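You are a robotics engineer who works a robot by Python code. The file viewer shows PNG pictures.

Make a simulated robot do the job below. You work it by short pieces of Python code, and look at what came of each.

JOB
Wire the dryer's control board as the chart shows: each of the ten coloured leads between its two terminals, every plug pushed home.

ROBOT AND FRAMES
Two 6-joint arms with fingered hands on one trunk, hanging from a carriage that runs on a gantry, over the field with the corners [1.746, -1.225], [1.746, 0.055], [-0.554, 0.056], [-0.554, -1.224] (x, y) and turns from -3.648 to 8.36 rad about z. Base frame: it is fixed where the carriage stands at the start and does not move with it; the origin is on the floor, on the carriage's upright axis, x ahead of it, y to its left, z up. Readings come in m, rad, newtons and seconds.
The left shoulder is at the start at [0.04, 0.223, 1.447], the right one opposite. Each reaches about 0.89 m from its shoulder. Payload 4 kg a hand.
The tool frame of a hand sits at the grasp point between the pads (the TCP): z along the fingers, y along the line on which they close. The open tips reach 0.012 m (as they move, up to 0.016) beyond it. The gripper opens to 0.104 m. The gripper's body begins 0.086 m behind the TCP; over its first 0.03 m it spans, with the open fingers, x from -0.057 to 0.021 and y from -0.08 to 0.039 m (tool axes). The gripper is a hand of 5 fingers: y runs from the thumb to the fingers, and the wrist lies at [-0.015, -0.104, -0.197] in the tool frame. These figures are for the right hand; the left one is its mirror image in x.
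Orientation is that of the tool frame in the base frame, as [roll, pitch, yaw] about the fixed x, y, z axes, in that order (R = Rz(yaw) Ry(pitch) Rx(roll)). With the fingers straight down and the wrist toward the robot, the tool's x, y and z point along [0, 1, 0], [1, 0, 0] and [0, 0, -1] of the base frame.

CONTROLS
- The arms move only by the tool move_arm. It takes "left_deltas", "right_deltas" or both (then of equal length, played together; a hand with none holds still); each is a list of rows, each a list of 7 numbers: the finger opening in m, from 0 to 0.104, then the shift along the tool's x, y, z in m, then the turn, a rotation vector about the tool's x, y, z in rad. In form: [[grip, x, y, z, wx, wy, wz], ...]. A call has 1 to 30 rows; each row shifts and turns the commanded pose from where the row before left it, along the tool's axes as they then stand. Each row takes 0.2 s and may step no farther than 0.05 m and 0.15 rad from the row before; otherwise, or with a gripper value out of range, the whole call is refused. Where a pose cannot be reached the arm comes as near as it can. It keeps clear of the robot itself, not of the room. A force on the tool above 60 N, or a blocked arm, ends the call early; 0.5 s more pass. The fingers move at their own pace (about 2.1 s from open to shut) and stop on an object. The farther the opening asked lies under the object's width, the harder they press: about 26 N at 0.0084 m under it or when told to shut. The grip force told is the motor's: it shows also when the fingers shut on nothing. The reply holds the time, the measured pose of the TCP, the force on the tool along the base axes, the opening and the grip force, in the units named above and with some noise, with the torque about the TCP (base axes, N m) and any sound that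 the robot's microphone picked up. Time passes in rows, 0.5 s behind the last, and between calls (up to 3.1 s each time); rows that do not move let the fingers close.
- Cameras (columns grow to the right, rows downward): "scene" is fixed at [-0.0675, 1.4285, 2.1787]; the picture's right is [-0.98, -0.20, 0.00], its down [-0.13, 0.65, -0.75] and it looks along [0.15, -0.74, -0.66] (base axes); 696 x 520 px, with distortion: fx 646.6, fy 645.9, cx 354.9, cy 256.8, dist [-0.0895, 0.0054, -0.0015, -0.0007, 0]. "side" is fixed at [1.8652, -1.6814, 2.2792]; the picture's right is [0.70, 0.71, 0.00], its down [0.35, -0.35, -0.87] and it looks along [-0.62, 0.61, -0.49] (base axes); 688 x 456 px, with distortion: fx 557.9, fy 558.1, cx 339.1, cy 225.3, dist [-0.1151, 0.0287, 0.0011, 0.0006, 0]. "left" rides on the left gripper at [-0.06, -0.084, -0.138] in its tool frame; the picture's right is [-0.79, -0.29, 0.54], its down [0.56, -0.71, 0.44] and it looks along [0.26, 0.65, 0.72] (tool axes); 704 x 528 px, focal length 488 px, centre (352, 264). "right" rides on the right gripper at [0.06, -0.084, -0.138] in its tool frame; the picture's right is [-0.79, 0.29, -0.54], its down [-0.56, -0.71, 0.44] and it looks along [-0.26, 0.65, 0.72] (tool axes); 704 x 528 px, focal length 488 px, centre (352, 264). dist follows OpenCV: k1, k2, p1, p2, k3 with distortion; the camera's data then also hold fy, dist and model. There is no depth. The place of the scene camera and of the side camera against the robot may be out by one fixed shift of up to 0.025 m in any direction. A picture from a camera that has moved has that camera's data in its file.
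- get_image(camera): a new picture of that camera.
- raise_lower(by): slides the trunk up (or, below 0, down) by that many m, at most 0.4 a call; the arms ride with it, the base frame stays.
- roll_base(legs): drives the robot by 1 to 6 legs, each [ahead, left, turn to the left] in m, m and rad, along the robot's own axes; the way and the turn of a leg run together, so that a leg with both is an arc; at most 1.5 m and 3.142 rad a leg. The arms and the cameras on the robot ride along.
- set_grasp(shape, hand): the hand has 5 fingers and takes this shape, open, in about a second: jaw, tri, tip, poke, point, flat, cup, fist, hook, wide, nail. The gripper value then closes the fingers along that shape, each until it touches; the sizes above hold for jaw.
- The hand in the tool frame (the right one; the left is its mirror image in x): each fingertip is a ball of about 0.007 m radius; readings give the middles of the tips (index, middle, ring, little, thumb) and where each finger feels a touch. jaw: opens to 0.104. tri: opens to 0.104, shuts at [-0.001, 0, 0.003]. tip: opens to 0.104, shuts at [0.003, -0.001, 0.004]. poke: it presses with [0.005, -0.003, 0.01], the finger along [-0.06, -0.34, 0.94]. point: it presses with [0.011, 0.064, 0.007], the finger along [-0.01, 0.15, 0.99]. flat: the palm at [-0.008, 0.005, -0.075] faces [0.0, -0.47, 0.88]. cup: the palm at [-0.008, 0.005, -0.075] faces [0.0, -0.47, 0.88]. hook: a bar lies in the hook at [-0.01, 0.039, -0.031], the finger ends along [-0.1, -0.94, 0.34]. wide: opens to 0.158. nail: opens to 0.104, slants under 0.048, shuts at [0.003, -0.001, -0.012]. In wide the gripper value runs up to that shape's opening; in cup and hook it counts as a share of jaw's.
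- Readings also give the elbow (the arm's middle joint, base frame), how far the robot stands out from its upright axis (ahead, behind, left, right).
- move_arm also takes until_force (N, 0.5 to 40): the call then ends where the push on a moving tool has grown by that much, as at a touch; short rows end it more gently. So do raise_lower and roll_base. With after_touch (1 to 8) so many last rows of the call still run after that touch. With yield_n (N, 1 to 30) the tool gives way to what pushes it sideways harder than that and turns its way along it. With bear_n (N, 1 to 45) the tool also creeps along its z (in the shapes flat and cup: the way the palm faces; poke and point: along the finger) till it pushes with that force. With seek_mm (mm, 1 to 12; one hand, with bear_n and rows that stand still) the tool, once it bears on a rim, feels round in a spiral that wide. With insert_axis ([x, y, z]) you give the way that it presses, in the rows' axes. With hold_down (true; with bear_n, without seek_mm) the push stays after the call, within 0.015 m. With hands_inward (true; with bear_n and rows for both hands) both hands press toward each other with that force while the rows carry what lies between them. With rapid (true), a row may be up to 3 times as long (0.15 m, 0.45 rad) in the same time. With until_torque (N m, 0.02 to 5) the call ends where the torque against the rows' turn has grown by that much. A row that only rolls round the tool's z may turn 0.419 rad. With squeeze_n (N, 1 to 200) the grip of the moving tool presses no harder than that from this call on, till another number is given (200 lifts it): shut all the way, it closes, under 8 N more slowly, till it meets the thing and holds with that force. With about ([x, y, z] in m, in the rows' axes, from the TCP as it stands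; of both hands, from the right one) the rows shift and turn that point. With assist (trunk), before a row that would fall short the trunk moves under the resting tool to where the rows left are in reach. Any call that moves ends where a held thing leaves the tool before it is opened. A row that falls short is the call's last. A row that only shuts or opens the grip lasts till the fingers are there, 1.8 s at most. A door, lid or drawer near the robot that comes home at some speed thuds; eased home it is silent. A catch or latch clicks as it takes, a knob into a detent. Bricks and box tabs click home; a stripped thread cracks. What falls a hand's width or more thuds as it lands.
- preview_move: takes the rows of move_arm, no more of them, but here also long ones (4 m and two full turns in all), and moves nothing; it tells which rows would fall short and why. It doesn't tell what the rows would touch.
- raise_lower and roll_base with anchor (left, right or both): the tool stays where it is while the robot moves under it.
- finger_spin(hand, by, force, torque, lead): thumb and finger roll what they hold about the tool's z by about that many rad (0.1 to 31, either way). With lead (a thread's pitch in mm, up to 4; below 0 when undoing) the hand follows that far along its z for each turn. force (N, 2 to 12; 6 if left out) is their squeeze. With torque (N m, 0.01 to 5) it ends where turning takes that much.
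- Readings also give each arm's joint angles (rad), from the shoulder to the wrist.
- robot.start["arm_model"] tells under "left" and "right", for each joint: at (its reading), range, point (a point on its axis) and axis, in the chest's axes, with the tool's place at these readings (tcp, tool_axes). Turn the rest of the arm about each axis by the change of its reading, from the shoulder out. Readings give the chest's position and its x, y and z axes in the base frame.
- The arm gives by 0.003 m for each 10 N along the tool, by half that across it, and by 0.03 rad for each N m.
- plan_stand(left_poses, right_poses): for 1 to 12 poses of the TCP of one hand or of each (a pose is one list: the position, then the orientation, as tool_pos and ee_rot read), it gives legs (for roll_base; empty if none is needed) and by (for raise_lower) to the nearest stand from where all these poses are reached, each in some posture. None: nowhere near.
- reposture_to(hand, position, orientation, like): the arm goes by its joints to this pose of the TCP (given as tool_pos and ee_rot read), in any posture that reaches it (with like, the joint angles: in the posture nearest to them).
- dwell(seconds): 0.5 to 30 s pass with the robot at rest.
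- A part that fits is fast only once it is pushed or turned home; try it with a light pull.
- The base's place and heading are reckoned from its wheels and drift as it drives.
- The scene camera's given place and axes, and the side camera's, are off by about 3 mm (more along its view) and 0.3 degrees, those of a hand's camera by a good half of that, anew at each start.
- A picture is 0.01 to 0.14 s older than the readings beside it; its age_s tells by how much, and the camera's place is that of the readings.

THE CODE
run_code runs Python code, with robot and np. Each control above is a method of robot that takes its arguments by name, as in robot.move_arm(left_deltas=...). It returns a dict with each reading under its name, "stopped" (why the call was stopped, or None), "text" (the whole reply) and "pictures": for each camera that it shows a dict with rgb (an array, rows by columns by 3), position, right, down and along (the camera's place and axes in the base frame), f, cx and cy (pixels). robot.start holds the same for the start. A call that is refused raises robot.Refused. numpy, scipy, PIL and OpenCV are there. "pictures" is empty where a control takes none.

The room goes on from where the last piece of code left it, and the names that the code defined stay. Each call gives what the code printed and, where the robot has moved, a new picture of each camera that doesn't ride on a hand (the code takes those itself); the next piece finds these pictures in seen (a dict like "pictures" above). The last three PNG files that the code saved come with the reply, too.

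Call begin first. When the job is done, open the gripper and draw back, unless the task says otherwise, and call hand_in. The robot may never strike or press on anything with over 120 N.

Request:
begin()

```text
The code runs in /workdir/runs/start0.
time_s: 0.0
left_tool_pos: [0.5518, 0.339, 1.1342]
left_ee_rot: [-3.141, 0.0, 1.57]
left_wrist_force: [0.3, -0.5, 0.2]
left_ft_torque: [0.01, 0.02, -0.01]
left_gripper_width: 0.1036
left_grasp_force: 0.1
left_shape: jaw
left_fingertips: [[-0.0108, 0.0575, 0.0023], [0.0097, 0.0589, 0.0039], [0.0306, 0.0588, 0.0007], [0.0554, 0.0552, -0.0184], [0.0008, -0.0597, 0.0019]]
left_joint angles: [0.377, 0.257, 0.0, 1.918, 0.248, -1.639, 0.087]
left_elbow: [0.1927, 0.3146, 1.1487]
right_tool_pos: [0.5922, -0.4244, 1.0363]
right_ee_rot: [3.141, 0.001, 1.57]
right_wrist_force: [0.6, 0.5, 0.2]
right_ft_torque: [0.01, 0.0, 0.01]
right_gripper_width: 0.1037
right_grasp_force: 0.0
right_shape: jaw
right_fingertips: [[0.0111, 0.058, 0.0028], [-0.0099, 0.0592, 0.0043], [-0.0312, 0.0591, 0.0], [-0.0556, 0.0551, -0.0181], [-0.0002, -0.0591, 0.0013]]
right_joint angles: [0.387, 0.4, 0.0, 1.499, 0.407, -1.246, -0.03]
right_elbow: [0.1889, -0.3585, 1.1661]
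trunk travel left (down, up): [-0.7, 0.1]
robot x, y, heading: [0.0044, 0.001, -0.001]
stands out: [0.668, 0.094, 0.401, 0.487]
chest position: [-0.0004, 0.0001, 1.4475]
chest axes: [[1.0, 0.0, 0.0], [0.0, 1.0, 0.0], [0.0, 0.0, 1.0]]
at 0 s; pictures: scene, side
```

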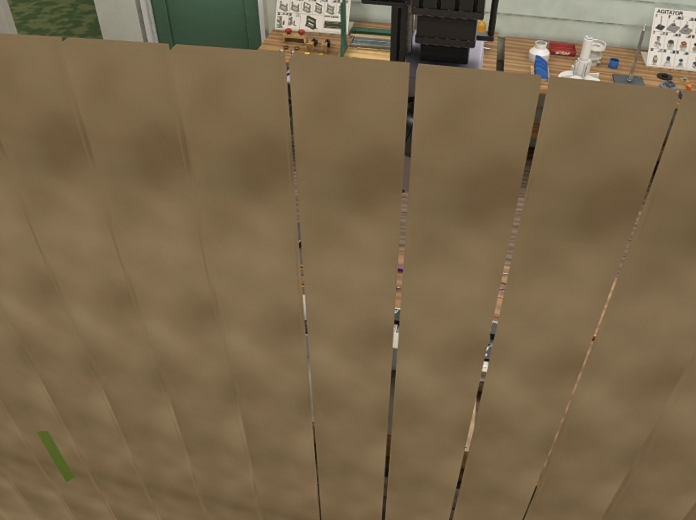

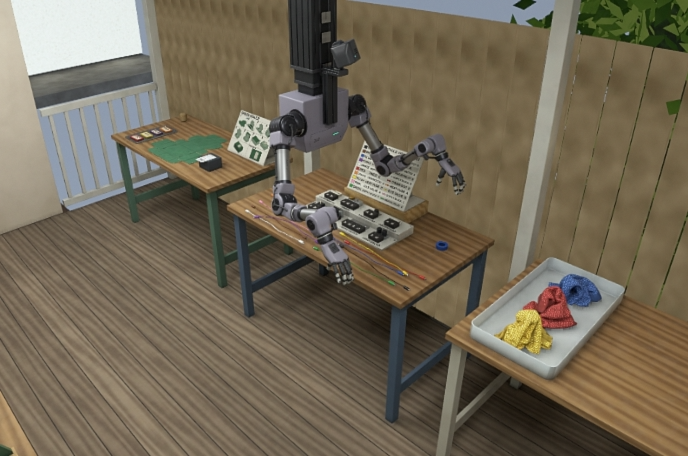

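```python
from PIL import Image
import cv2, time
print(robot.start.keys())
print(robot.start['arm_model'])
def save(rgb,name,s=1):
    im=Image.fromarray(np.asarray(rgb).astype(np.uint8))
    if s!=1: im=im.resize((int(im.width*s),int(im.height*s)),Image.LANCZOS)
    im.save(name)
p=robot.start['pictures']['side']
print({k:v for k,v in p.items() if k!='rgb'})
save(p['rgb'][120:330,210:510],'side.png',4)
for c in ['left','right']:
    r=robot.get_image(camera=c)
    print(r.keys())
    q=r['pictures'][c]
    print({k:v for k,v in q.items() if k!='rgb'})
    save(q['rgb'],c+'.png')
```

```text
dict_keys(['stopped', 'text', 'time_s', 'left_tool_pos', 'left_ee_rot', 'left_wrist_force', 'left_ft_torque', 'left_gripper_width', 'left_grasp_force', 'left_shape', 'left_fingertips', 'left_joint angles', 'left_elbow', 'right_tool_pos', 'right_ee_rot', 'right_wrist_force', 'right_ft_torque', 'right_gripper_width', 'right_grasp_force', 'right_shape', 'right_fingertips', 'right_joint angles', 'right_elbow', 'trunk travel left (down, up)', 'robot x, y, heading', 'stands out', 'chest position', 'chest axes', 'pictures', 'arm_model'])
{'left': {'at': [0.37647, 0.25726, 0.0, 1.91829, 0.24819, -1.63817, 0.08709], 'range': [[-1.15192, 2.96706], [-0.40143, 2.56563], [0.0, 0.0], [0.03491, 2.51327], [-2.86234, 2.86234], [-2.00713, 2.00713], [-3.00197, 3.00197]], 'point': [[0.04, 0.1524, 0.0], [0.04, 0.223, 0.0], [0.0767, 0.2493, -0.0928], [0.1905, 0.3105, -0.2984], [0.2847, 0.3092, -0.2557], [0.4472, 0.3533, -0.1155], [0.4803, 0.3533, -0.1594]], 'axis': [[0.0, -1.0, 0.0], [0.93, 0.0, 0.3677], [0.0, 0.0, 0.0], [0.0935, -0.9671, -0.2365], [-0.7533, 0.0866, -0.652], [-0.0693, -0.9962, -0.0523], [-0.6019, -0.0001, 0.7986]], 'slides': [False, False, False, False, False, False, False], 'tcp': [0.5517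, 0.3384, -0.3127], 'tool_axes': [[-0.0002, 1.0, 0.0], [1.0, 0.0002, 0.0001], [0.0001, 0.0, -1.0]]}, 'right': {'at': [0.38694, 0.39881, 0.0, 1.49889, 0.40684, -1.24599, -0.02967], 'range': [[-1.15192, 2.96706], [-0.40143, 2.56563], [0.0, 0.0], [0.03491, 2.51327], [-2.86234, 2.86234], [-2.00713, 2.00713], [-3.00197, 3.00197]], 'point': [[0.04, -0.1523, 0.0], [0.04, -0.223, 0.0], [0.0759, -0.2631, -0.0881], [0.1877, -0.3566, -0.2822], [0.29, -0.3711, -0.2777], [0.4877, -0.4395, -0.2125], [0.5208, -0.4395, -0.2565]], 'axis': [[0.0, -1.0, 0.0], [-0.926, 0.0, -0.3774], [0.0, 0.0, 0.0], [-0.1466, -0.9215, 0.3596], [0.9486, -0.0279, 0.3152], [-0.0236, -0.9996, -0.0173], [0.6018, -0.0004, -0.7986]], 'slides': [False, False, False, False, False, False, False], 'tcp': [0.5922, -0.4246, -0.4098], 'tool_axes': [[0.0, 1.0, -0.0005], [1.0, 0.0, 0.0], [0.0, -0.0005, -1.0]]}}
{'position': array([ 1.8652, -1.6814,  2.2792]), 'right': array([0.7029, 0.7113, 0.    ]), 'down': array([ 0.3495, -0.3454, -0.8709]), 'along': array([-0.6195,  0.6122, -0.4914]), 'f': 557.9, 'cx': 339.1, 'cy': 225.3, 'fy': 558.1, 'dist': array([-0.1151,  0.0287,  0.0011,  0.0006,  0.    ]), 'model': 'radial', 'age_s': 0.057}
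dict_keys(['stopped', 'text', 'taken', 'pictures'])
{'position': array([0.4662, 0.2775, 1.2724]), 'right': array([-0.2895, -0.7879, -0.5435]), 'down': array([-0.7055,  0.5593, -0.4352]), 'along': array([ 0.6468,  0.2575, -0.7179]), 'f': 488.1, 'cx': 352.0, 'cy': 264.0, 'age_s': 0.026}
dict_keys(['stopped', 'text', 'taken', 'pictures'])
{'position': array([ 0.5063, -0.3638,  1.176 ]), 'right': array([ 0.2874, -0.7884,  0.544 ]), 'down': array([-0.7061, -0.5581, -0.4357]), 'along': array([ 0.6471, -0.2589, -0.7171]), 'f': 488.1, 'cx': 352.0, 'cy': 264.0, 'age_s': 0.032}
at 0 s; pictures: side.png, left.png, right.png
```

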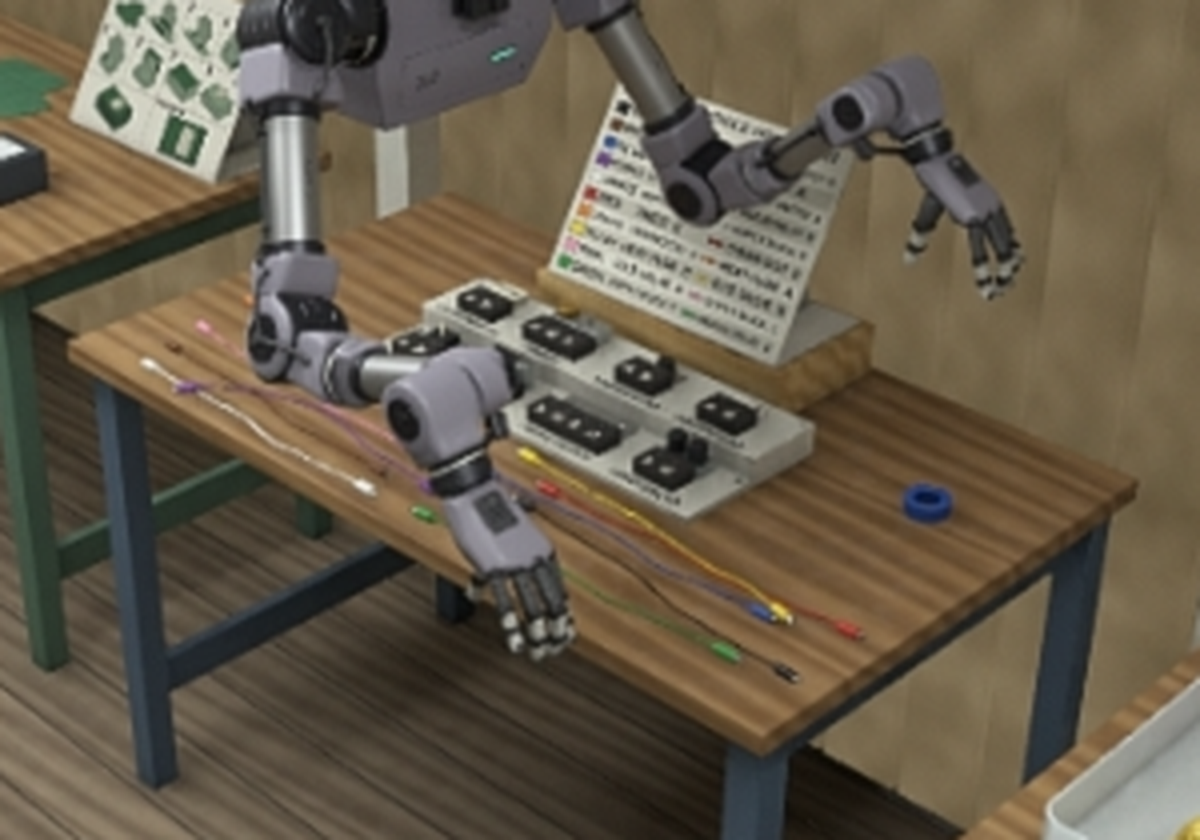

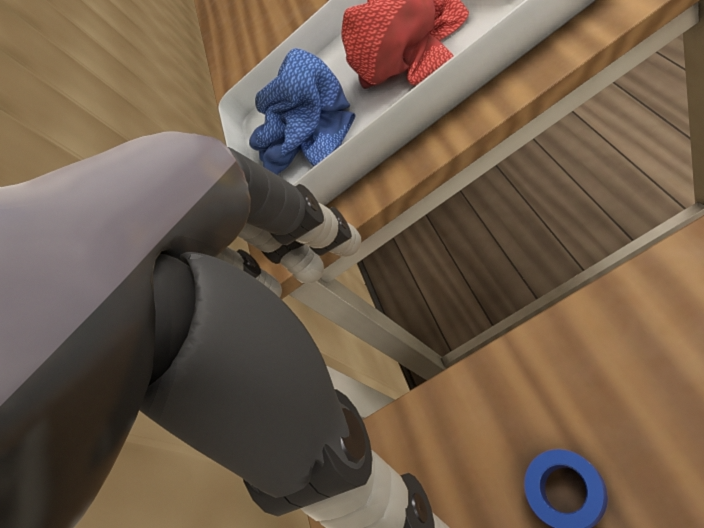

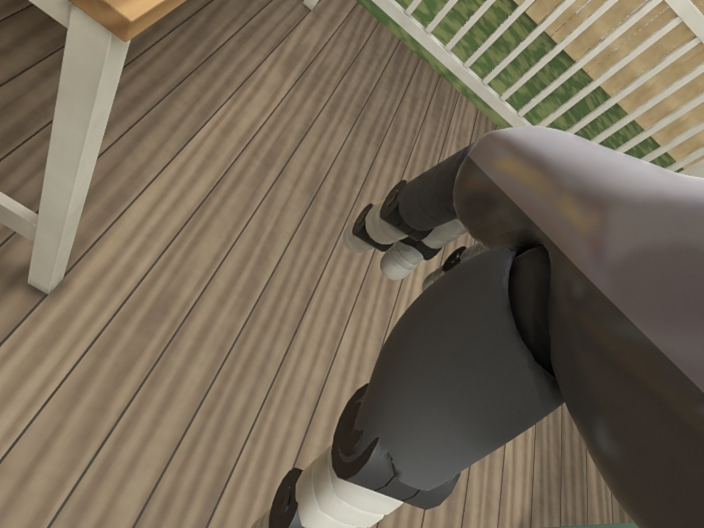

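```python
from scipy.spatial.transform import Rotation as Rot
def ray(p,u,v):
    f=p['f'];fy=p.get('fy',f)
    if 'dist' in p:
        K=np.array([[f,0,p['cx']],[0,fy,p['cy']],[0,0,1]])
        x,y=cv2.undistortPoints(np.array([[[u,v]]],float),K,np.array(p['dist']))[0,0]
    else: x=(u-p['cx'])/f;y=(v-p['cy'])/fy
    d=np.array(p['along'])+x*np.array(p['right'])+y*np.array(p['down'])
    return np.array(p['position']),d/np.linalg.norm(d)
def onz(p,u,v,z):
    o,d=ray(p,u,v); return o+d*(z-o[2])/d[2]
def proj(p,X):
    X=np.atleast_2d(X)-p['position']
    c=np.stack([X@p['right'],X@p['down'],X@p['along']],1)
    f=p['f'];fy=p.get('fy',f)
    K=np.array([[f,0,p['cx']],[0,fy,p['cy']],[0,0,1]])
    if 'dist' in p:
        return cv2.projectPoints(c,np.zeros(3),np.zeros(3),K,np.array(p['dist']))[0][:,0]
    return np.stack([p['cx']+f*c[:,0]/c[:,2],p['cy']+fy*c[:,1]/c[:,2]],1)
def tri(obs):
    A=np.zeros((3,3));b=np.zeros(3)
    for p,u,v in obs:
        o,d=ray(p,u,v);M=np.eye(3)-np.outer(d,d);A+=M;b+=M@o
    X=np.linalg.solve(A,b)
    return X,[np.round(proj(p,X)[0]-[u,v],1) for p,u,v in obs]
np.set_printoptions(precision=4,suppress=True,linewidth=160)
p=robot.start['pictures']['side']
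print(onz(p,393,421,0))
for z in [0.7,0.75,0.8,0.85]:
    print(z,[onz(p,u,v,z)[:2] for u,v in [(227.5,206),(401.2,305),(493.7,240.7),(321,168),(398,312)]])
L=robot.get_image(camera='left')['pictures']['left']
print(tri([(L,565,485),(p,210+927/4,120+498/4)]))
```

```text
[ 0.652  -0.0908  0.    ]
0.7 [array([-0.7823, -0.0333]), array([ 0.6069, -0.0356]), array([0.599 , 0.7733]), array([-0.8005,  0.7733]), array([ 0.6299, -0.0857])]
0.75 [array([-0.6985, -0.0855]), array([ 0.6467, -0.0877]), array([0.6391, 0.6956]), array([-0.7161,  0.6956]), array([ 0.669 , -0.1362])]
0.8 [array([-0.6146, -0.1377]), array([ 0.6866, -0.1398]), array([0.6792, 0.6179]), array([-0.6317,  0.6179]), array([ 0.7081, -0.1867])]
0.85 [array([-0.5308, -0.1899]), array([ 0.7264, -0.1919]), array([0.7192, 0.5401]), array([-0.5473,  0.5401]), array([ 0.7473, -0.2372])]
(array([0.5432, 0.3414, 0.8367]), [array([-1.6, -0.7]), array([-0.2,  0. ])])
at 0 s; pictures: none, as the robot has not moved
```

```python
r=robot.roll_base(legs=[[0,-0.55,0],[0,0,np.pi/2]])
print(r['text'])
for c in ['left','right']:
    q=robot.get_image(camera=c)['pictures'][c]
    save(q['rgb'],c+'.png')
```

```text
time_s: 6.9
left_tool_pos: [-0.339, -0.0081, 1.1341]
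left_ee_rot: [3.14, 0.0, -3.136]
left_wrist_force: [0.0, 0.3, 1.3]
left_ft_torque: [0.03, 0.0, 0.0]
left_gripper_width: 0.1036
left_grasp_force: 0.0
left_shape: jaw
left_fingertips: [[-0.0108, 0.0575, 0.0023], [0.0097, 0.0589, 0.0039], [0.0306, 0.0588, 0.0007], [0.0554, 0.0552, -0.0184], [0.0008, -0.0597, 0.0019]]
left_joint angles: [0.375, 0.258, 0.0, 1.918, 0.25, -1.637, 0.089]
left_elbow: [-0.3094, -0.3696, 1.1461]
right_tool_pos: [0.4244, 0.0361, 1.0377]
right_ee_rot: [-3.141, 0.002, -3.138]
right_wrist_force: [-0.2, 0.7, 0.8]
right_ft_torque: [-0.01, -0.01, 0.0]
right_gripper_width: 0.1035
right_grasp_force: 0.1
right_shape: jaw
right_fingertips: [[0.0111, 0.058, 0.0028], [-0.0099, 0.0592, 0.0043], [-0.0312, 0.0591, 0.0], [-0.0556, 0.0551, -0.0181], [-0.0002, -0.0591, 0.0013]]
right_joint angles: [0.387, 0.398, 0.0, 1.499, 0.405, -1.248, -0.03]
right_elbow: [0.357, -0.3678, 1.1647]
trunk travel left (down, up): [-0.7, 0.1]
robot x, y, heading: [0.0007, -0.5574, 1.573]
stands out: [0.668, 0.094, 0.401, 0.487]
chest position: [0.0014, -0.557, 1.4463]
chest axes: [[-0.0042, 1.0, 0.0], [-1.0, -0.0042, 0.0002], [0.0002, 0.0, 1.0]]
at 7 s; pictures: scene, side, left.png, right.png
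```

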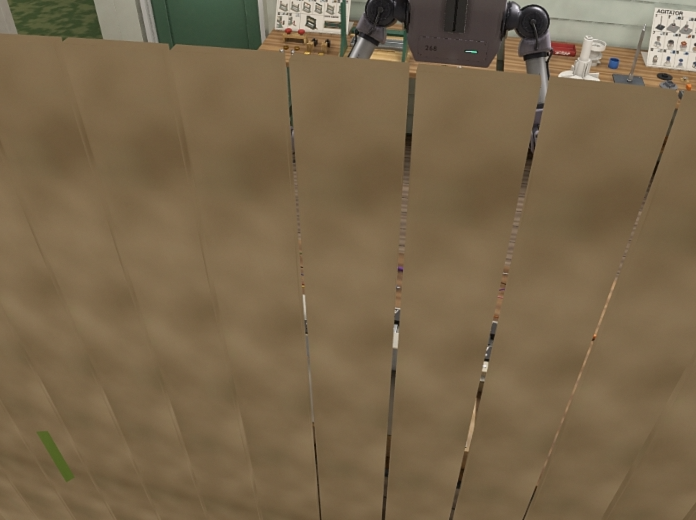

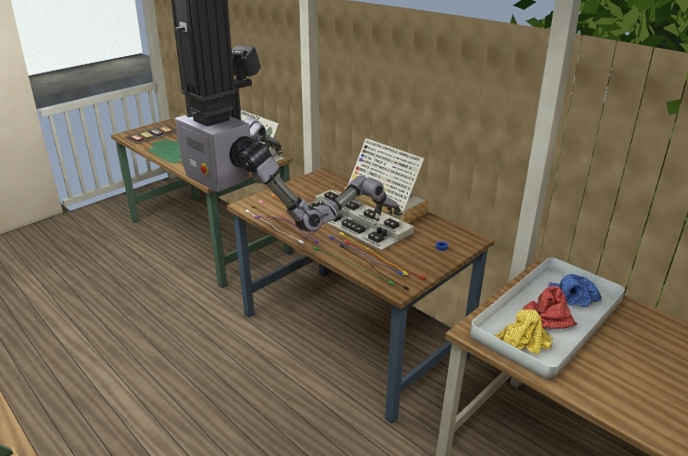

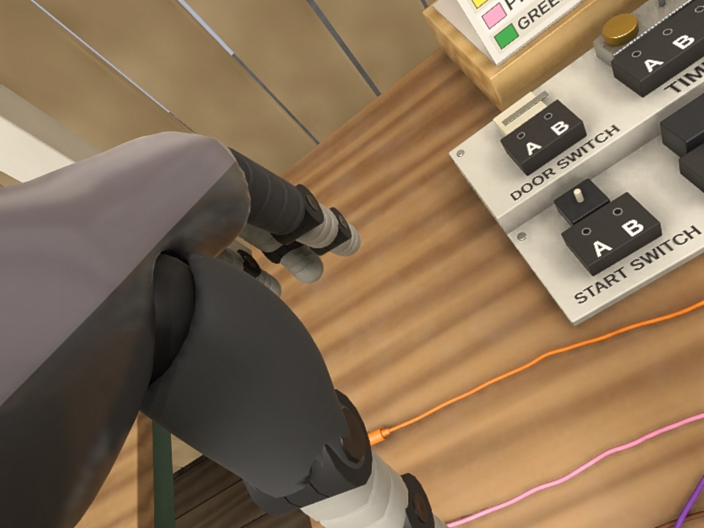

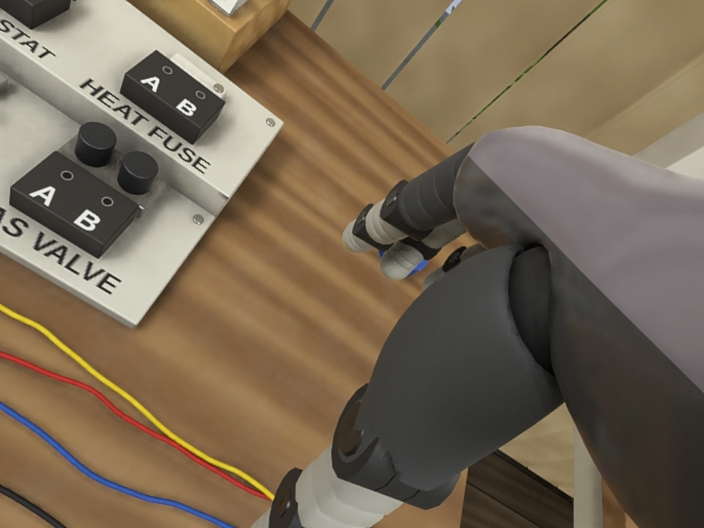

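```python
import pickle
S={'last':r}
def Rm(rpy): return Rot.from_euler('xyz',rpy).as_matrix()
def rpy(R): return Rot.from_matrix(R).as_euler('xyz')
def Rx(a): return Rot.from_rotvec([a,0,0]).as_matrix()
def Ry(a): return Rot.from_rotvec([0,a,0]).as_matrix()
def Rz(a): return Rot.from_rotvec([0,0,a]).as_matrix()
D=np.radians
GR={'left':0.104,'right':0.104}
def upd(r):
    S['last']=r
    if r.get('stopped'): print('STOPPED:',r['stopped'])
    for l in r['text'].split('\n'):
        k=l.split(':')[0]
        if any(w in l.lower() for w in ['sound','click','thud','short','left the','slid']): print('  >',l)
    return r
def pose(h):
    r=S['last']; return np.array(r[h+'_tool_pos']),Rm(r[h+'_ee_rot'])
def rows_between(p0,R0,p1,R1,g,step=0.04,astep=0.13,n=None):
    rv=Rot.from_matrix(R0.T@R1).as_rotvec()
    if n is None: n=max(1,int(np.ceil(max(np.linalg.norm(p1-p0)/step,np.linalg.norm(rv)/astep))))
    rows=[];R=R0
    for i in range(n):
        rows.append([float(g)]+list(map(float,R.T@(p1-p0)/n))+list(map(float,rv/n)))
        R=R@Rot.from_rotvec(rv/n).as_matrix()
    return rows
def goto(h,p=None,R=None,g=None,step=0.04,astep=0.13,check=True,**kw):
    p0,R0=pose(h)
    p=p0 if p is None else np.array(p,float);R=R0 if R is None else R
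    if g is not None: GR[h]=g
    rows=rows_between(p0,R0,p,R,GR[h],step,astep)
    for i in range(0,len(rows),30):
        r=upd(robot.move_arm(**{h+'_deltas':rows[i:i+30]},**kw))
        if r['stopped']: break
    p1,R1=pose(h)
    e=np.linalg.norm(p1-p);ea=Rot.from_matrix(R1.T@R).magnitude()
    if check and (e>0.003 or ea>0.02): print('goto err',h,p1-p,ea)
    return r
def prev(h,p,R):
    p0,R0=pose(h)
    rows=rows_between(p0,R0,np.array(p,float),R,GR[h],0.08,0.26)
    return robot.preview_move(**{h+'_deltas':rows})['text']
PICS=[]
def pic(c,name=None,s=1):
    q=robot.get_image(camera=c)['pictures'][c]
    if c in('left','right'): q['tool']=pose(c)
    PICS.append(q)
    if name: save(q['rgb'],name,s)
    return q
R0=np.array([[-1,0,0],[0,1,0],[0,0,-1.]])  # fingers down, wrist toward the robot (heading +y)
print(prev('right',[0.2,0.1,1.12],R0))
print(prev('left',[-0.2,0.1,1.12],R0))
print(robot.dwell(seconds=0.5)['text'])
```

```text
every row is in reach
right fingertips at the last pose, as now bent (base frame): [[0.188, 0.158, 1.117], [0.209, 0.159, 1.116], [0.23, 0.159, 1.12], [0.255, 0.155, 1.138], [0.2, 0.041, 1.118]]
every row is in reach
left fingertips at the last pose, as now bent (base frame): [[-0.189, 0.158, 1.117], [-0.21, 0.159, 1.116], [-0.231, 0.159, 1.12], [-0.255, 0.155, 1.138], [-0.2, 0.041, 1.118]]
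time_s: 7.4
left_tool_pos: [-0.3381, -0.0078, 1.1344]
left_ee_rot: [-3.141, 0.0, -3.138]
left_wrist_force: [0.2, -0.3, -0.1]
left_mean force: [0.01, 0.24, 0.41]
left_ft_torque: [-0.01, -0.01, 0.03]
left_gripper_width: 0.1036
left_grasp_force: 0.0
left_shape: jaw
left_fingertips: [[-0.0108, 0.0575, 0.0023], [0.0097, 0.0589, 0.0039], [0.0306, 0.0588, 0.0007], [0.0554, 0.0552, -0.0184], [0.0008, -0.0597, 0.0019]]
left_joint angles: [0.377, 0.257, 0.0, 1.918, 0.248, -1.639, 0.087]
left_elbow: [-0.311, -0.3676, 1.1475]
right_tool_pos: [0.4244, 0.0355, 1.0368]
right_ee_rot: [-3.141, 0.001, -3.138]
right_wrist_force: [-1.1, -0.3, -0.3]
right_mean force: [-0.11, -0.1, 0.27]
right_ft_torque: [0.01, -0.01, 0.02]
right_gripper_width: 0.1035
right_grasp_force: 0.1
right_shape: jaw
right_fingertips: [[0.0111, 0.058, 0.0028], [-0.0099, 0.0592, 0.0043], [-0.0312, 0.0591, 0.0], [-0.0556, 0.0551, -0.0181], [-0.0002, -0.0591, 0.0013]]
right_joint angles: [0.387, 0.398, 0.0, 1.499, 0.407, -1.246, -0.03]
right_elbow: [0.3597, -0.3666, 1.1648]
trunk travel left (down, up): [-0.7, 0.1]
robot x, y, heading: [0.0007, -0.5574, 1.573]
stands out: [0.668, 0.094, 0.401, 0.487]
chest position: [0.0015, -0.557, 1.4463]
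chest axes: [[-0.0032, 1.0, 0.0], [-1.0, -0.0032, 0.0], [0.0, 0.0, 1.0]]
at 7 s; pictures: scene, side
```

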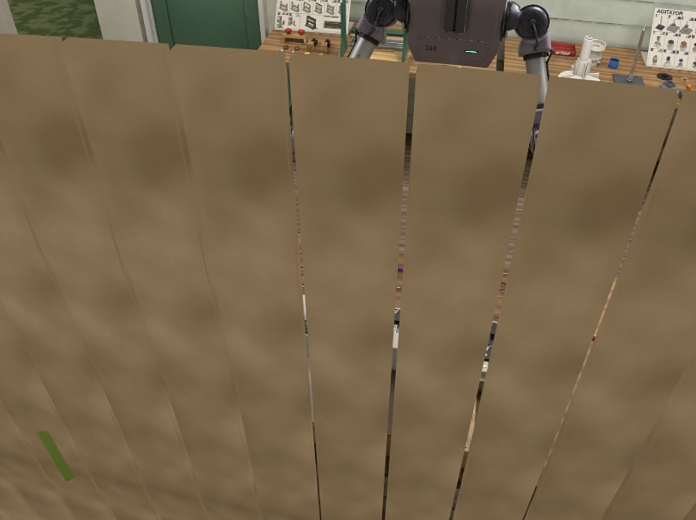

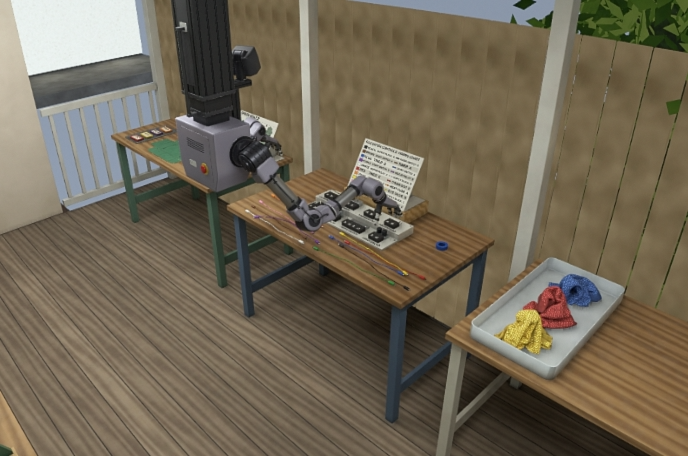

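```python
CAM={'right':dict(p=np.array([0.06,-0.084,-0.138]),r=np.array([-0.79,0.29,-0.54]),d=np.array([-0.56,-0.71,0.44]),a=np.array([-0.26,0.65,0.72])),
     'left':dict(p=np.array([-0.06,-0.084,-0.138]),r=np.array([-0.79,-0.29,0.54]),d=np.array([0.56,-0.71,0.44]),a=np.array([0.26,0.65,0.72]))}
def lookat(h,C,T,uv=None,Rb=None):
    c=CAM[h]
    if uv is None: uv=(180,220) if h=='right' else (524,220)
    d=c['a']+c['r']*(uv[0]-352)/488+c['d']*(uv[1]-264)/488;d/=np.linalg.norm(d)
    Rb=R0 if Rb is None else Rb
    w=np.array(T,float)-C;w/=np.linalg.norm(w)
    a=Rb@d;ax=np.cross(a,w);ang=np.arctan2(np.linalg.norm(ax),a@w)
    R=Rot.from_rotvec(ax/np.linalg.norm(ax)*ang).as_matrix()@Rb
    return np.array(C)-R@c['p'],R
p,R=lookat('right',[0.1,-0.02,1.25],[0.03,0.45,1.03])
print(p,rpy(R));print(prev('right',p,R))
goto('right',[0.424,0.035,1.15])
goto('right',p,R)
q=pic('right','right.png',1.5)
```

```text
[0.148  0.1233 1.1671] [ 2.6248 -0.0771 -3.1012]
right hand would fall short: row 4 (row 4: the arm would meet the robot's body; short by 0.03 m and 0.052 rad; the last pose is in reach with the trunk moved by -0.2 m; with assist the robot looks for a place from which the rows are in reach)
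right fingertips at the last pose, as now bent (base frame): [[0.136, 0.174, 1.194], [0.157, 0.177, 1.192], [0.179, 0.175, 1.193], [0.204, 0.164, 1.205], [0.147, 0.072, 1.136]]
  > right hand out of reach, approached as far as the arm can: row 8 (row 8: the arm would meet the robot's body; short by 0.031 m and 0.052 rad)
goto err right [ 0.0236 -0.0075 -0.0017] 0.05538072906567429
at 11 s; pictures: scene, side, right.png
```

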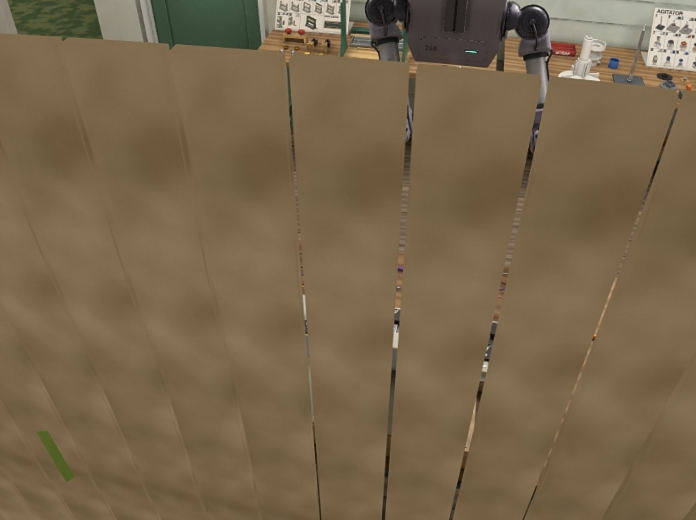

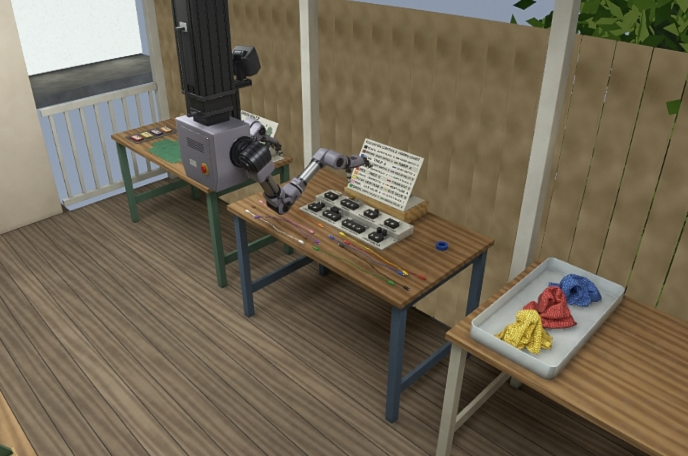

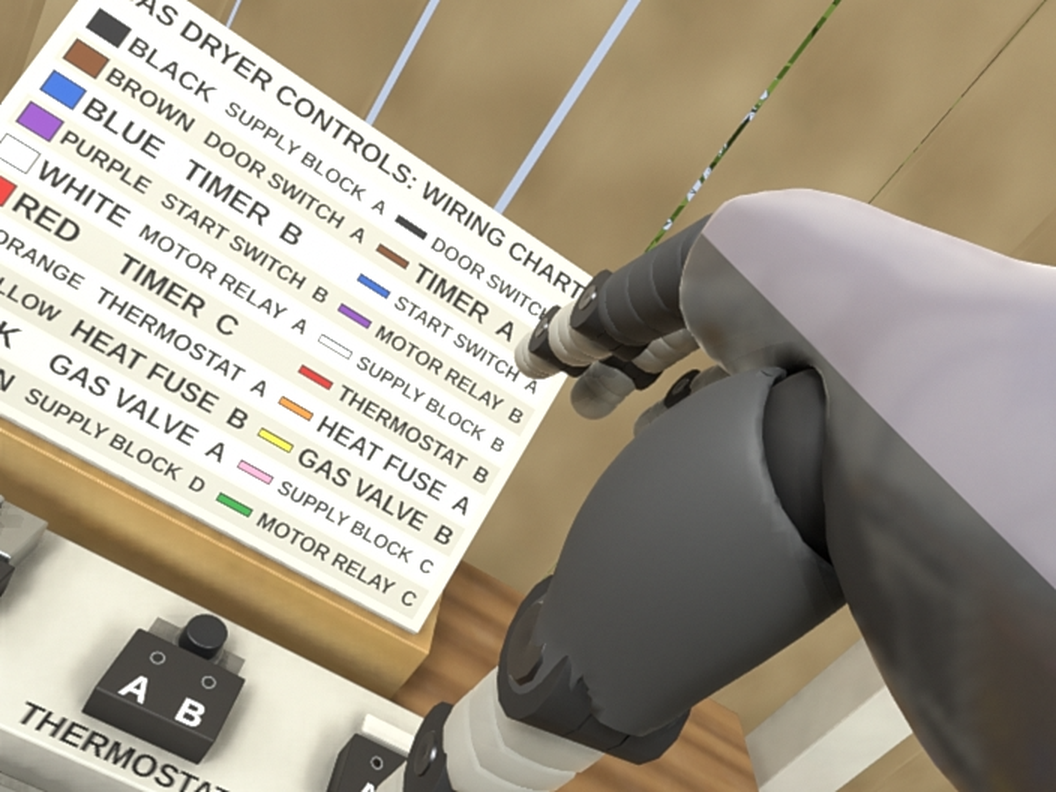

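```python
p,R=pose('right')
goto('right',p+[0.03,-0.06,-0.0],Rz(D(-4))@R)
q=pic('right','chart.png',1.5)
SUR=[]
for x in [0.26]:
    p,R=lookat('right',[x,0.06,1.25],[x-0.06,0.2,0.85])
    print(p,rpy(R),prev('right',p,R))
    goto('right',p,R)
    SUR.append(pic('right','right.png',1.5))
p,R=lookat('left',[-0.2,0.06,1.25],[-0.14,0.2,0.85])
print(p,rpy(R),prev('left',p,R))
goto('left',p,R)
SUR.append(pic('left','left.png',1.5))
```

```text
> right hand out of reach, approached as far as the arm can: row 1 (row 1: the arm would meet the robot's body; short by 0.033 m and 0.035 rad)
goto err right [-0.0283  0.0569 -0.0016] 0.0708413959850126
[0.3079 0.1065 1.0911] [-2.8703 -0.0622 -3.0896] every row is in reach
right fingertips at the last pose, as now bent (base frame): [[0.294, 0.162, 1.075], [0.314, 0.163, 1.073], [0.336, 0.166, 1.075], [0.361, 0.168, 1.092], [0.313, 0.05, 1.107]]
[-0.2479  0.1065  1.0911] [-2.8703  0.0622  3.0896] every row is in reach
left fingertips at the last pose, as now bent (base frame): [[-0.234, 0.161, 1.073], [-0.254, 0.162, 1.071], [-0.276, 0.165, 1.073], [-0.301, 0.167, 1.09], [-0.252, 0.049, 1.105]]
at 15 s; pictures: scene, side, chart.png, right.png, left.png
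```

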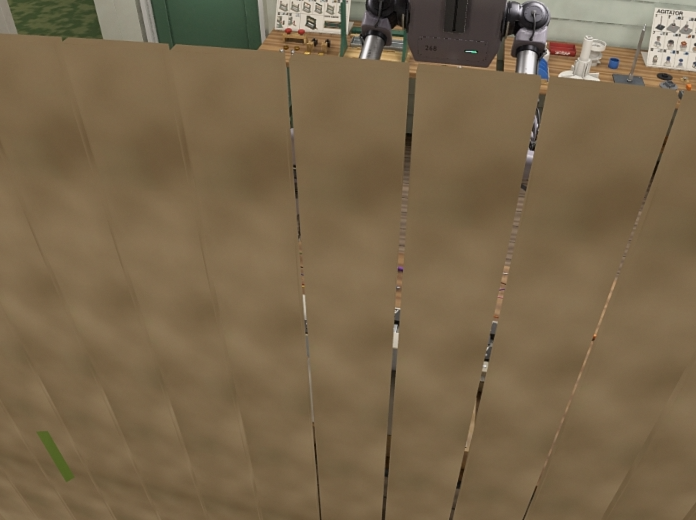

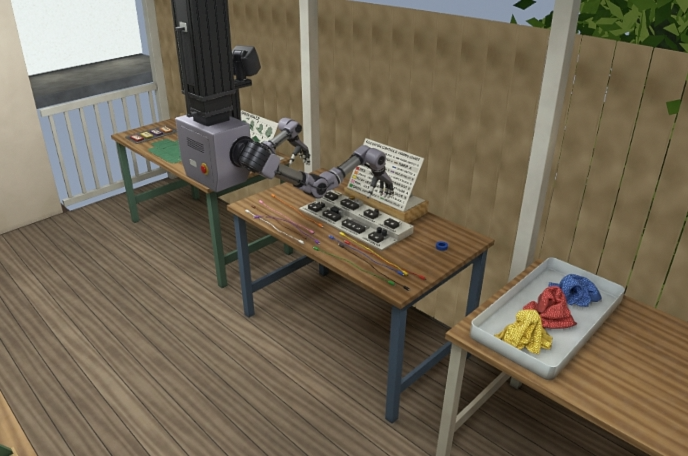

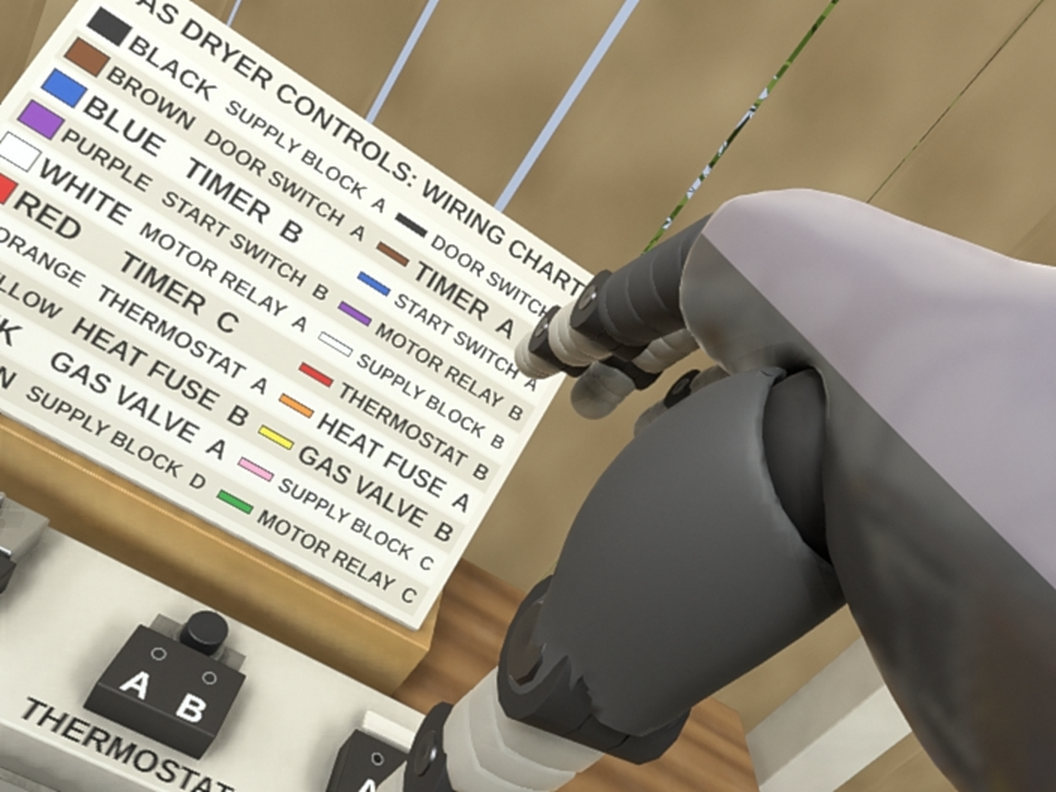

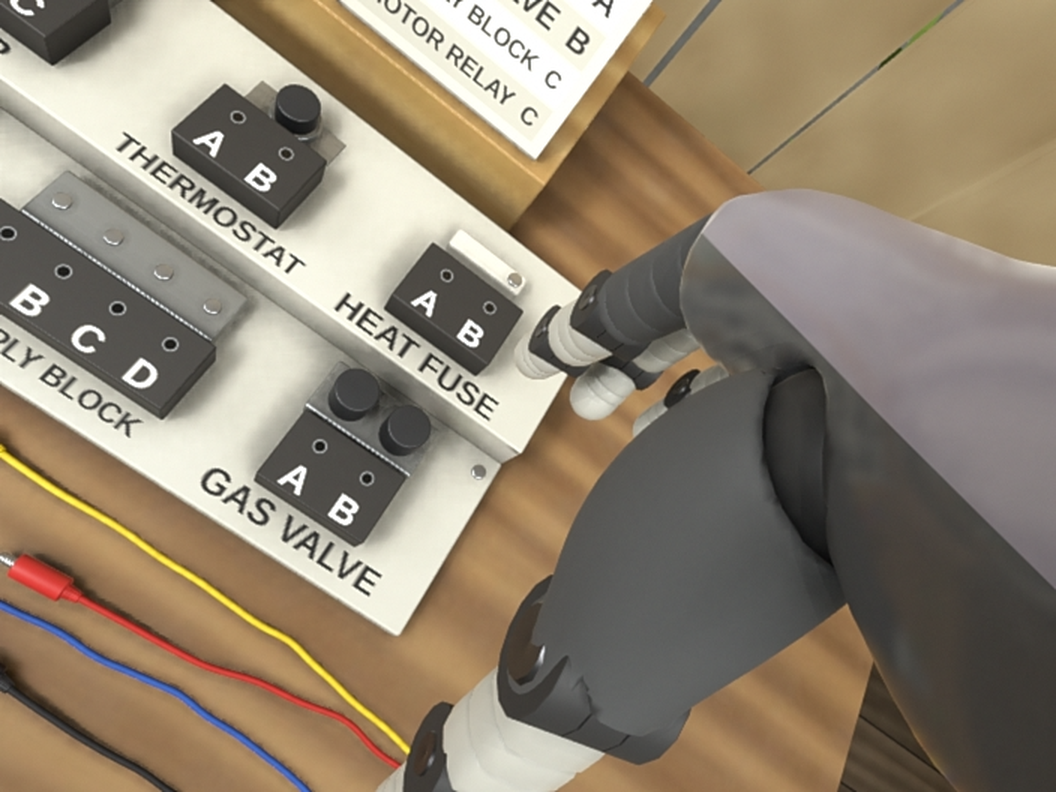

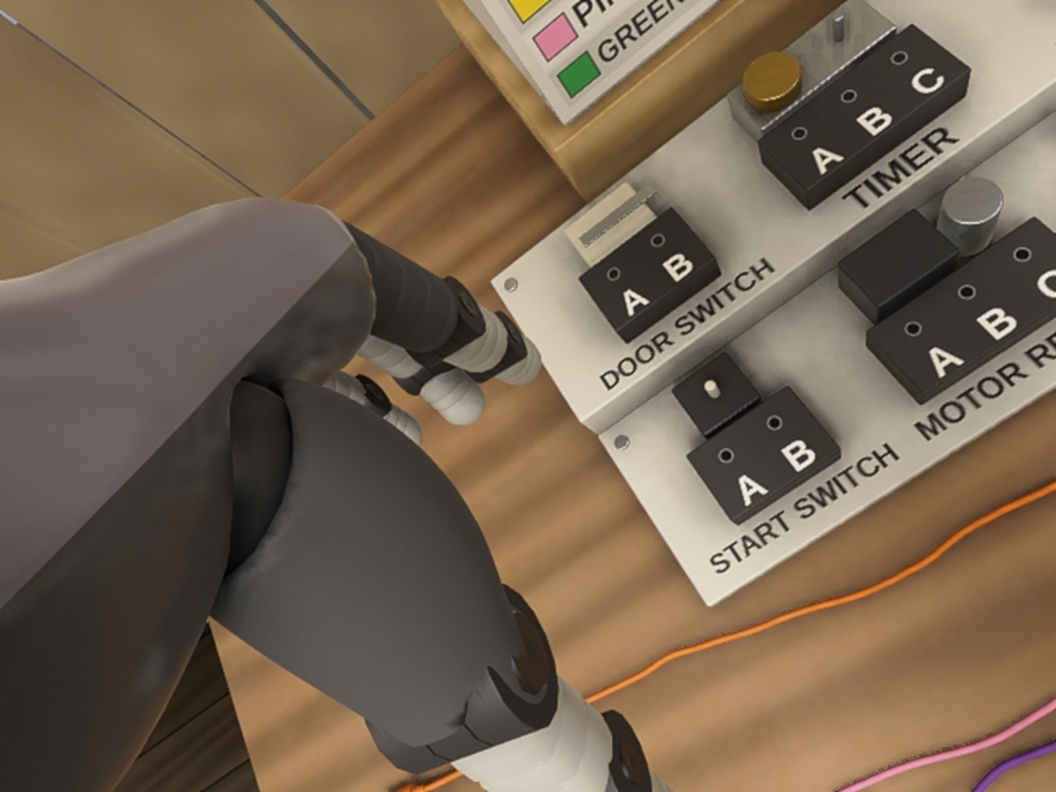

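```python
from scipy.optimize import least_squares
AM=robot.start['arm_model']
def fk(h,q,full=False):
    m=AM[h];R=np.eye(3);t=np.zeros(3);pts=[]
    for i in range(7):
        P=np.array(m['point'][i]);pts.append(R@P+t)
        if i==2: continue
        ax=np.array(m['axis'][i]);ax=ax/np.linalg.norm(ax)
        Ri=Rot.from_rotvec(ax*(q[i]-m['at'][i])).as_matrix()
        t=t+R@(P-Ri@P);R=R@Ri
    p=R@np.array(m['tcp'])+t;Rt=R@np.array(m['tool_axes']).T
    return (p,Rt,pts) if full else (p,Rt)
def chest():
    r=S['last'];return np.array(r['chest position']),np.array(r['chest axes']).T
for h in ['left','right']:
    c,Rc=chest();p,R=fk(h,S['last'][h+'_joint angles'])
    print(c+Rc@p-pose(h)[0],Rot.from_matrix((Rc@R).T@pose(h)[1]).as_rotvec(),S['last'][h+'_joint angles'])
def both(pl,Rl,pr,Rr,step=0.04,astep=0.13,**kw):
    a=pose('left');b=pose('right')
    n=max(len(rows_between(*a,np.array(pl),Rl,0,step,astep)),len(rows_between(*b,np.array(pr),Rr,0,step,astep)))
    l=rows_between(*a,np.array(pl),Rl,GR['left'],n=n);r_=rows_between(*b,np.array(pr),Rr,GR['right'],n=n)
    for i in range(0,n,30):
        r=upd(robot.move_arm(left_deltas=l[i:i+30],right_deltas=r_[i:i+30],**kw))
    return r
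for (xl,xr,y) in [(-0.3,0.33,-0.08),(-0.45,0.52,-0.08)]:
    pl,Rl=lookat('left',[xl,y,1.2],[xl+0.06,y+0.08,0.82])
    pr,Rr=lookat('right',[xr,y,1.2],[xr-0.06,y+0.08,0.82])
    print(pl,pr)
    both(pl,Rl,pr,Rr)
    SUR.append(pic('left'));SUR.append(pic('right'))
save(np.vstack([np.hstack([SUR[2]['rgb'],SUR[3]['rgb']]),np.hstack([SUR[4]['rgb'],SUR[5]['rgb']])]),'m.png')
```

```text
[-0.0017  0.0012 -0.0001] [-0.0002 -0.0015  0.    ] [0.834, -0.01, 0.0, 1.073, 0.072, -1.532, -0.03]
[-0.0011  0.0019 -0.0011] [-0.0035 -0.0015 -0.0006] [0.845, 0.103, 0.0, 1.052, 0.173, -1.529, -0.08]
[-0.3459 -0.0531  1.0361] [ 0.3759 -0.0531  1.0361]
[-0.4959 -0.0531  1.0361] [ 0.5659 -0.0531  1.0361]
at 19 s; pictures: scene, side, m.png
```

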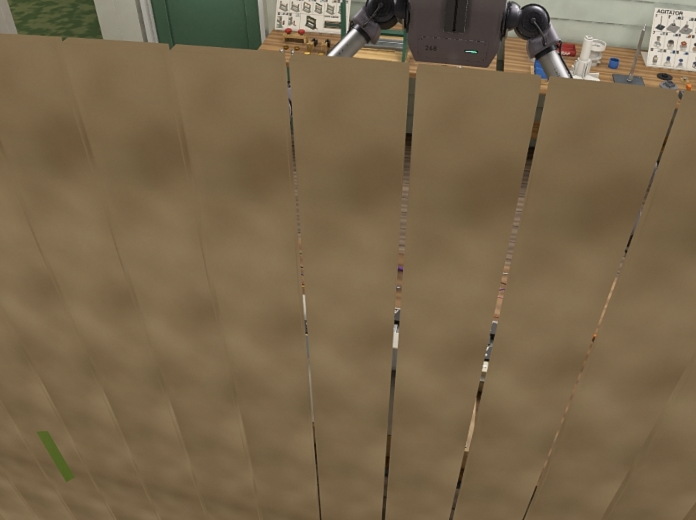

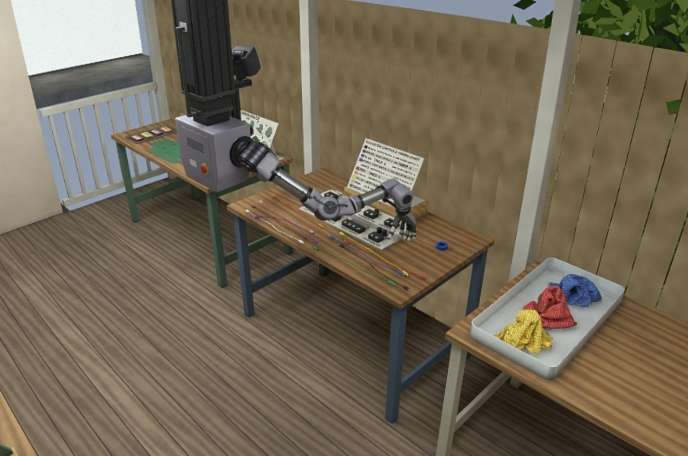

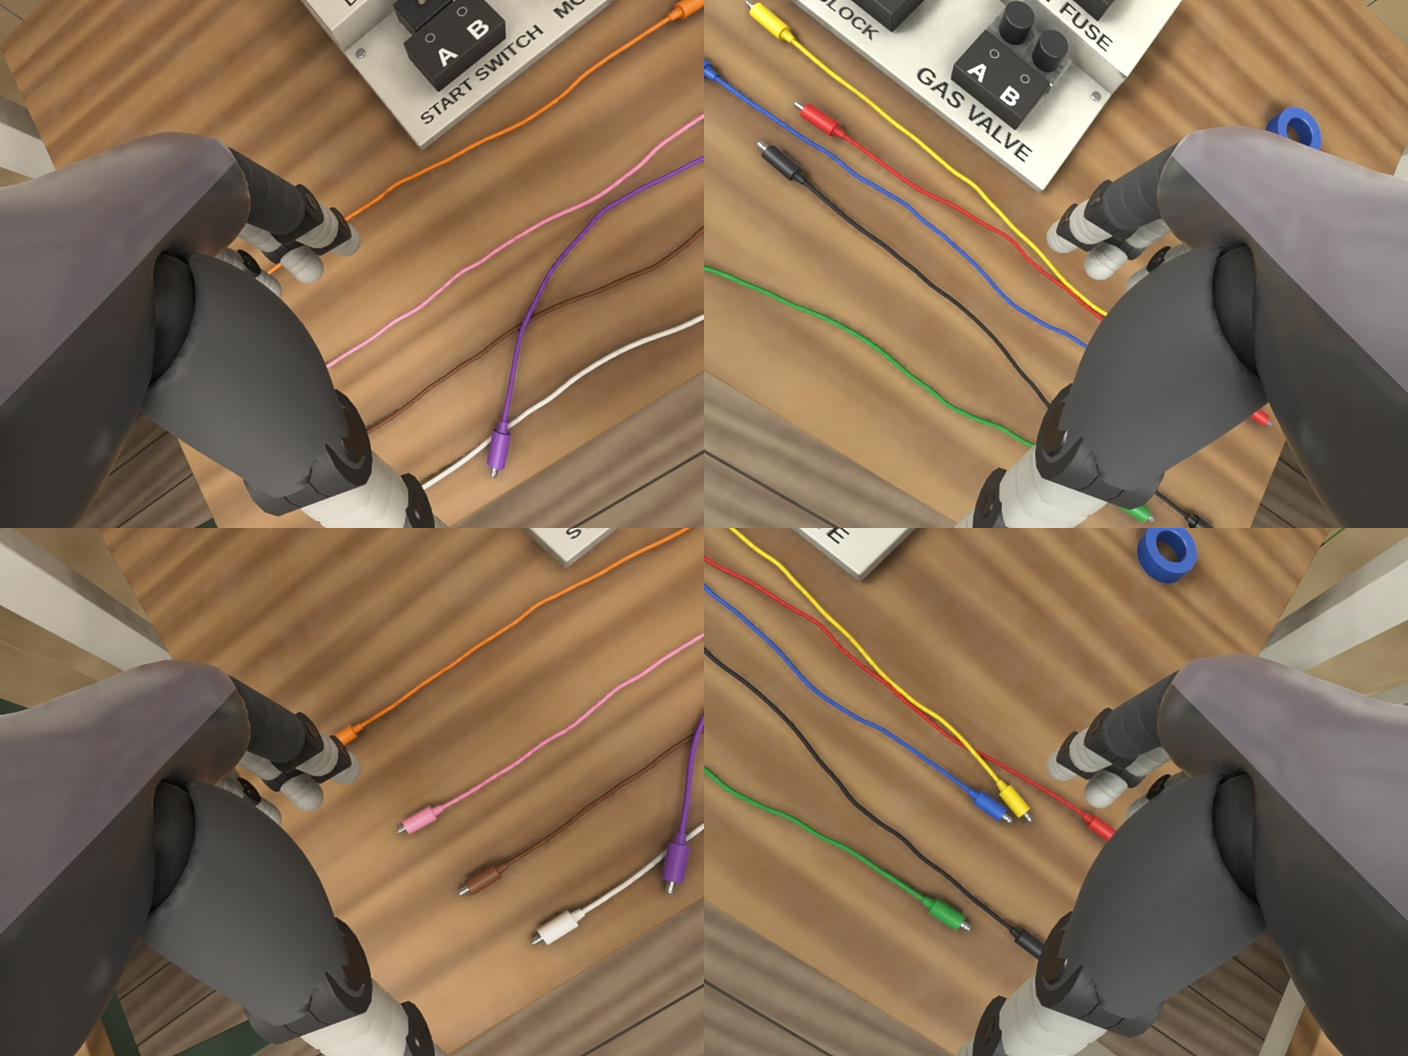

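```python
MASK=np.ones((528,704),np.uint8)
cv2.fillPoly(MASK,[np.array([(704,170),(620,140),(540,120),(475,130),(395,175),(335,225),(340,260),(395,300),(360,375),(325,400),(320,450),(270,470),(245,528),(704,528)])],0)
MASKS={'right':MASK,'left':MASK[:,::-1].copy()}
def side_of(q):
    p,R=q['tool'];return 'right' if (R.T@(q['position']-p))[0]>0 else 'left'
def ortho(qs,x0,x1,y0,y1,z,res=0.001,grid=0.05,mask=True):
    xs=np.arange(x0,x1,res);ys=np.arange(y1,y0,-res)
    X,Y=np.meshgrid(xs,ys);P=np.stack([X.ravel(),Y.ravel(),np.full(X.size,z)],1)
    out=np.zeros(X.shape+(3,),np.uint8);best=np.full(X.shape,1e9)
    for q in qs:
        uv=proj(q,P).astype(np.float32);u=uv[:,0].reshape(X.shape);v=uv[:,1].reshape(X.shape)
        im=cv2.remap(np.asarray(q['rgb']).astype(np.uint8),u,v,cv2.INTER_CUBIC)
        M=MASKS[side_of(q)] if (mask and 'tool' in q) else np.ones(q['rgb'].shape[:2],np.uint8)
        m=cv2.remap(M,u,v,cv2.INTER_NEAREST)>0
        m&=(((P-q['position'])@q['along'])>0).reshape(X.shape)
        d=np.linalg.norm(P-q['position'],axis=1).reshape(X.shape)
        k=m&(d<best);out[k]=im[k];best[k]=d[k]
    if grid:
        for x in np.arange(np.ceil(x0/grid)*grid,x1,grid):
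            i=int(round((x-x0)/res));cv2.line(out,(i,0),(i,8),(0,255,255),1);cv2.putText(out,'%.2f'%x,(i-14,20),0,0.35,(0,255,255),1)
            for y in np.arange(np.ceil(y0/grid)*grid,y1,grid):
                j=int(round((y1-y)/res));cv2.circle(out,(i,j),1,(0,255,255),-1)
        for y in np.arange(np.ceil(y0/grid)*grid,y1,grid):
            j=int(round((y1-y)/res));cv2.putText(out,'%.2f'%y,(2,j+4),0,0.35,(0,255,255),1)
    return out
pl,Rl=lookat('left',[-0.2,-0.05,1.2],[-0.06,0.0,0.82])
pr,Rr=lookat('right',[0.22,-0.05,1.2],[0.08,0.0,0.82])
print(prev('left',pl,Rl),prev('right',pr,Rr))
both(pl,Rl,pr,Rr)
SUR.append(pic('left'));SUR.append(pic('right'))
# table height from plug tips seen twice
print(tri([(SUR[2],494,476),(SUR[4],671,891-528)]))
print(tri([(SUR[3],1152-704,519),(SUR[5],969-704,928-528)]))
print(tri([(SUR[3],1043-704,190),(SUR[1-1],399/1.5,634/1.5)]))
save(ortho(SUR,-0.62,0.72,-0.18,0.42,0.82),'ortho.png')
```

```text
every row is in reach
left fingertips at the last pose, as now bent (base frame): [[-0.19, 0.019, 1.005], [-0.21, 0.022, 0.998], [-0.231, 0.027, 0.996], [-0.258, 0.035, 1.007], [-0.229, -0.082, 1.051]] every row is in reach
right fingertips at the last pose, as now bent (base frame): [[0.207, 0.017, 1.006], [0.226, 0.02, 0.999], [0.247, 0.025, 0.997], [0.274, 0.033, 1.008], [0.246, -0.084, 1.052]]
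(array([-0.3728, -0.1394,  0.8066]), [array([0. , 0.1]), array([-0., -0.])])
(array([ 0.5924, -0.0706,  0.8068]), [array([ 0.4, -0.9]), array([-0.6,  0.8])])
(array([0.3554, 0.109 , 0.8047]), [array([-0.5, -0.1]), array([0.6, 0.1])])
at 22 s; pictures: scene, side, ortho.png
```

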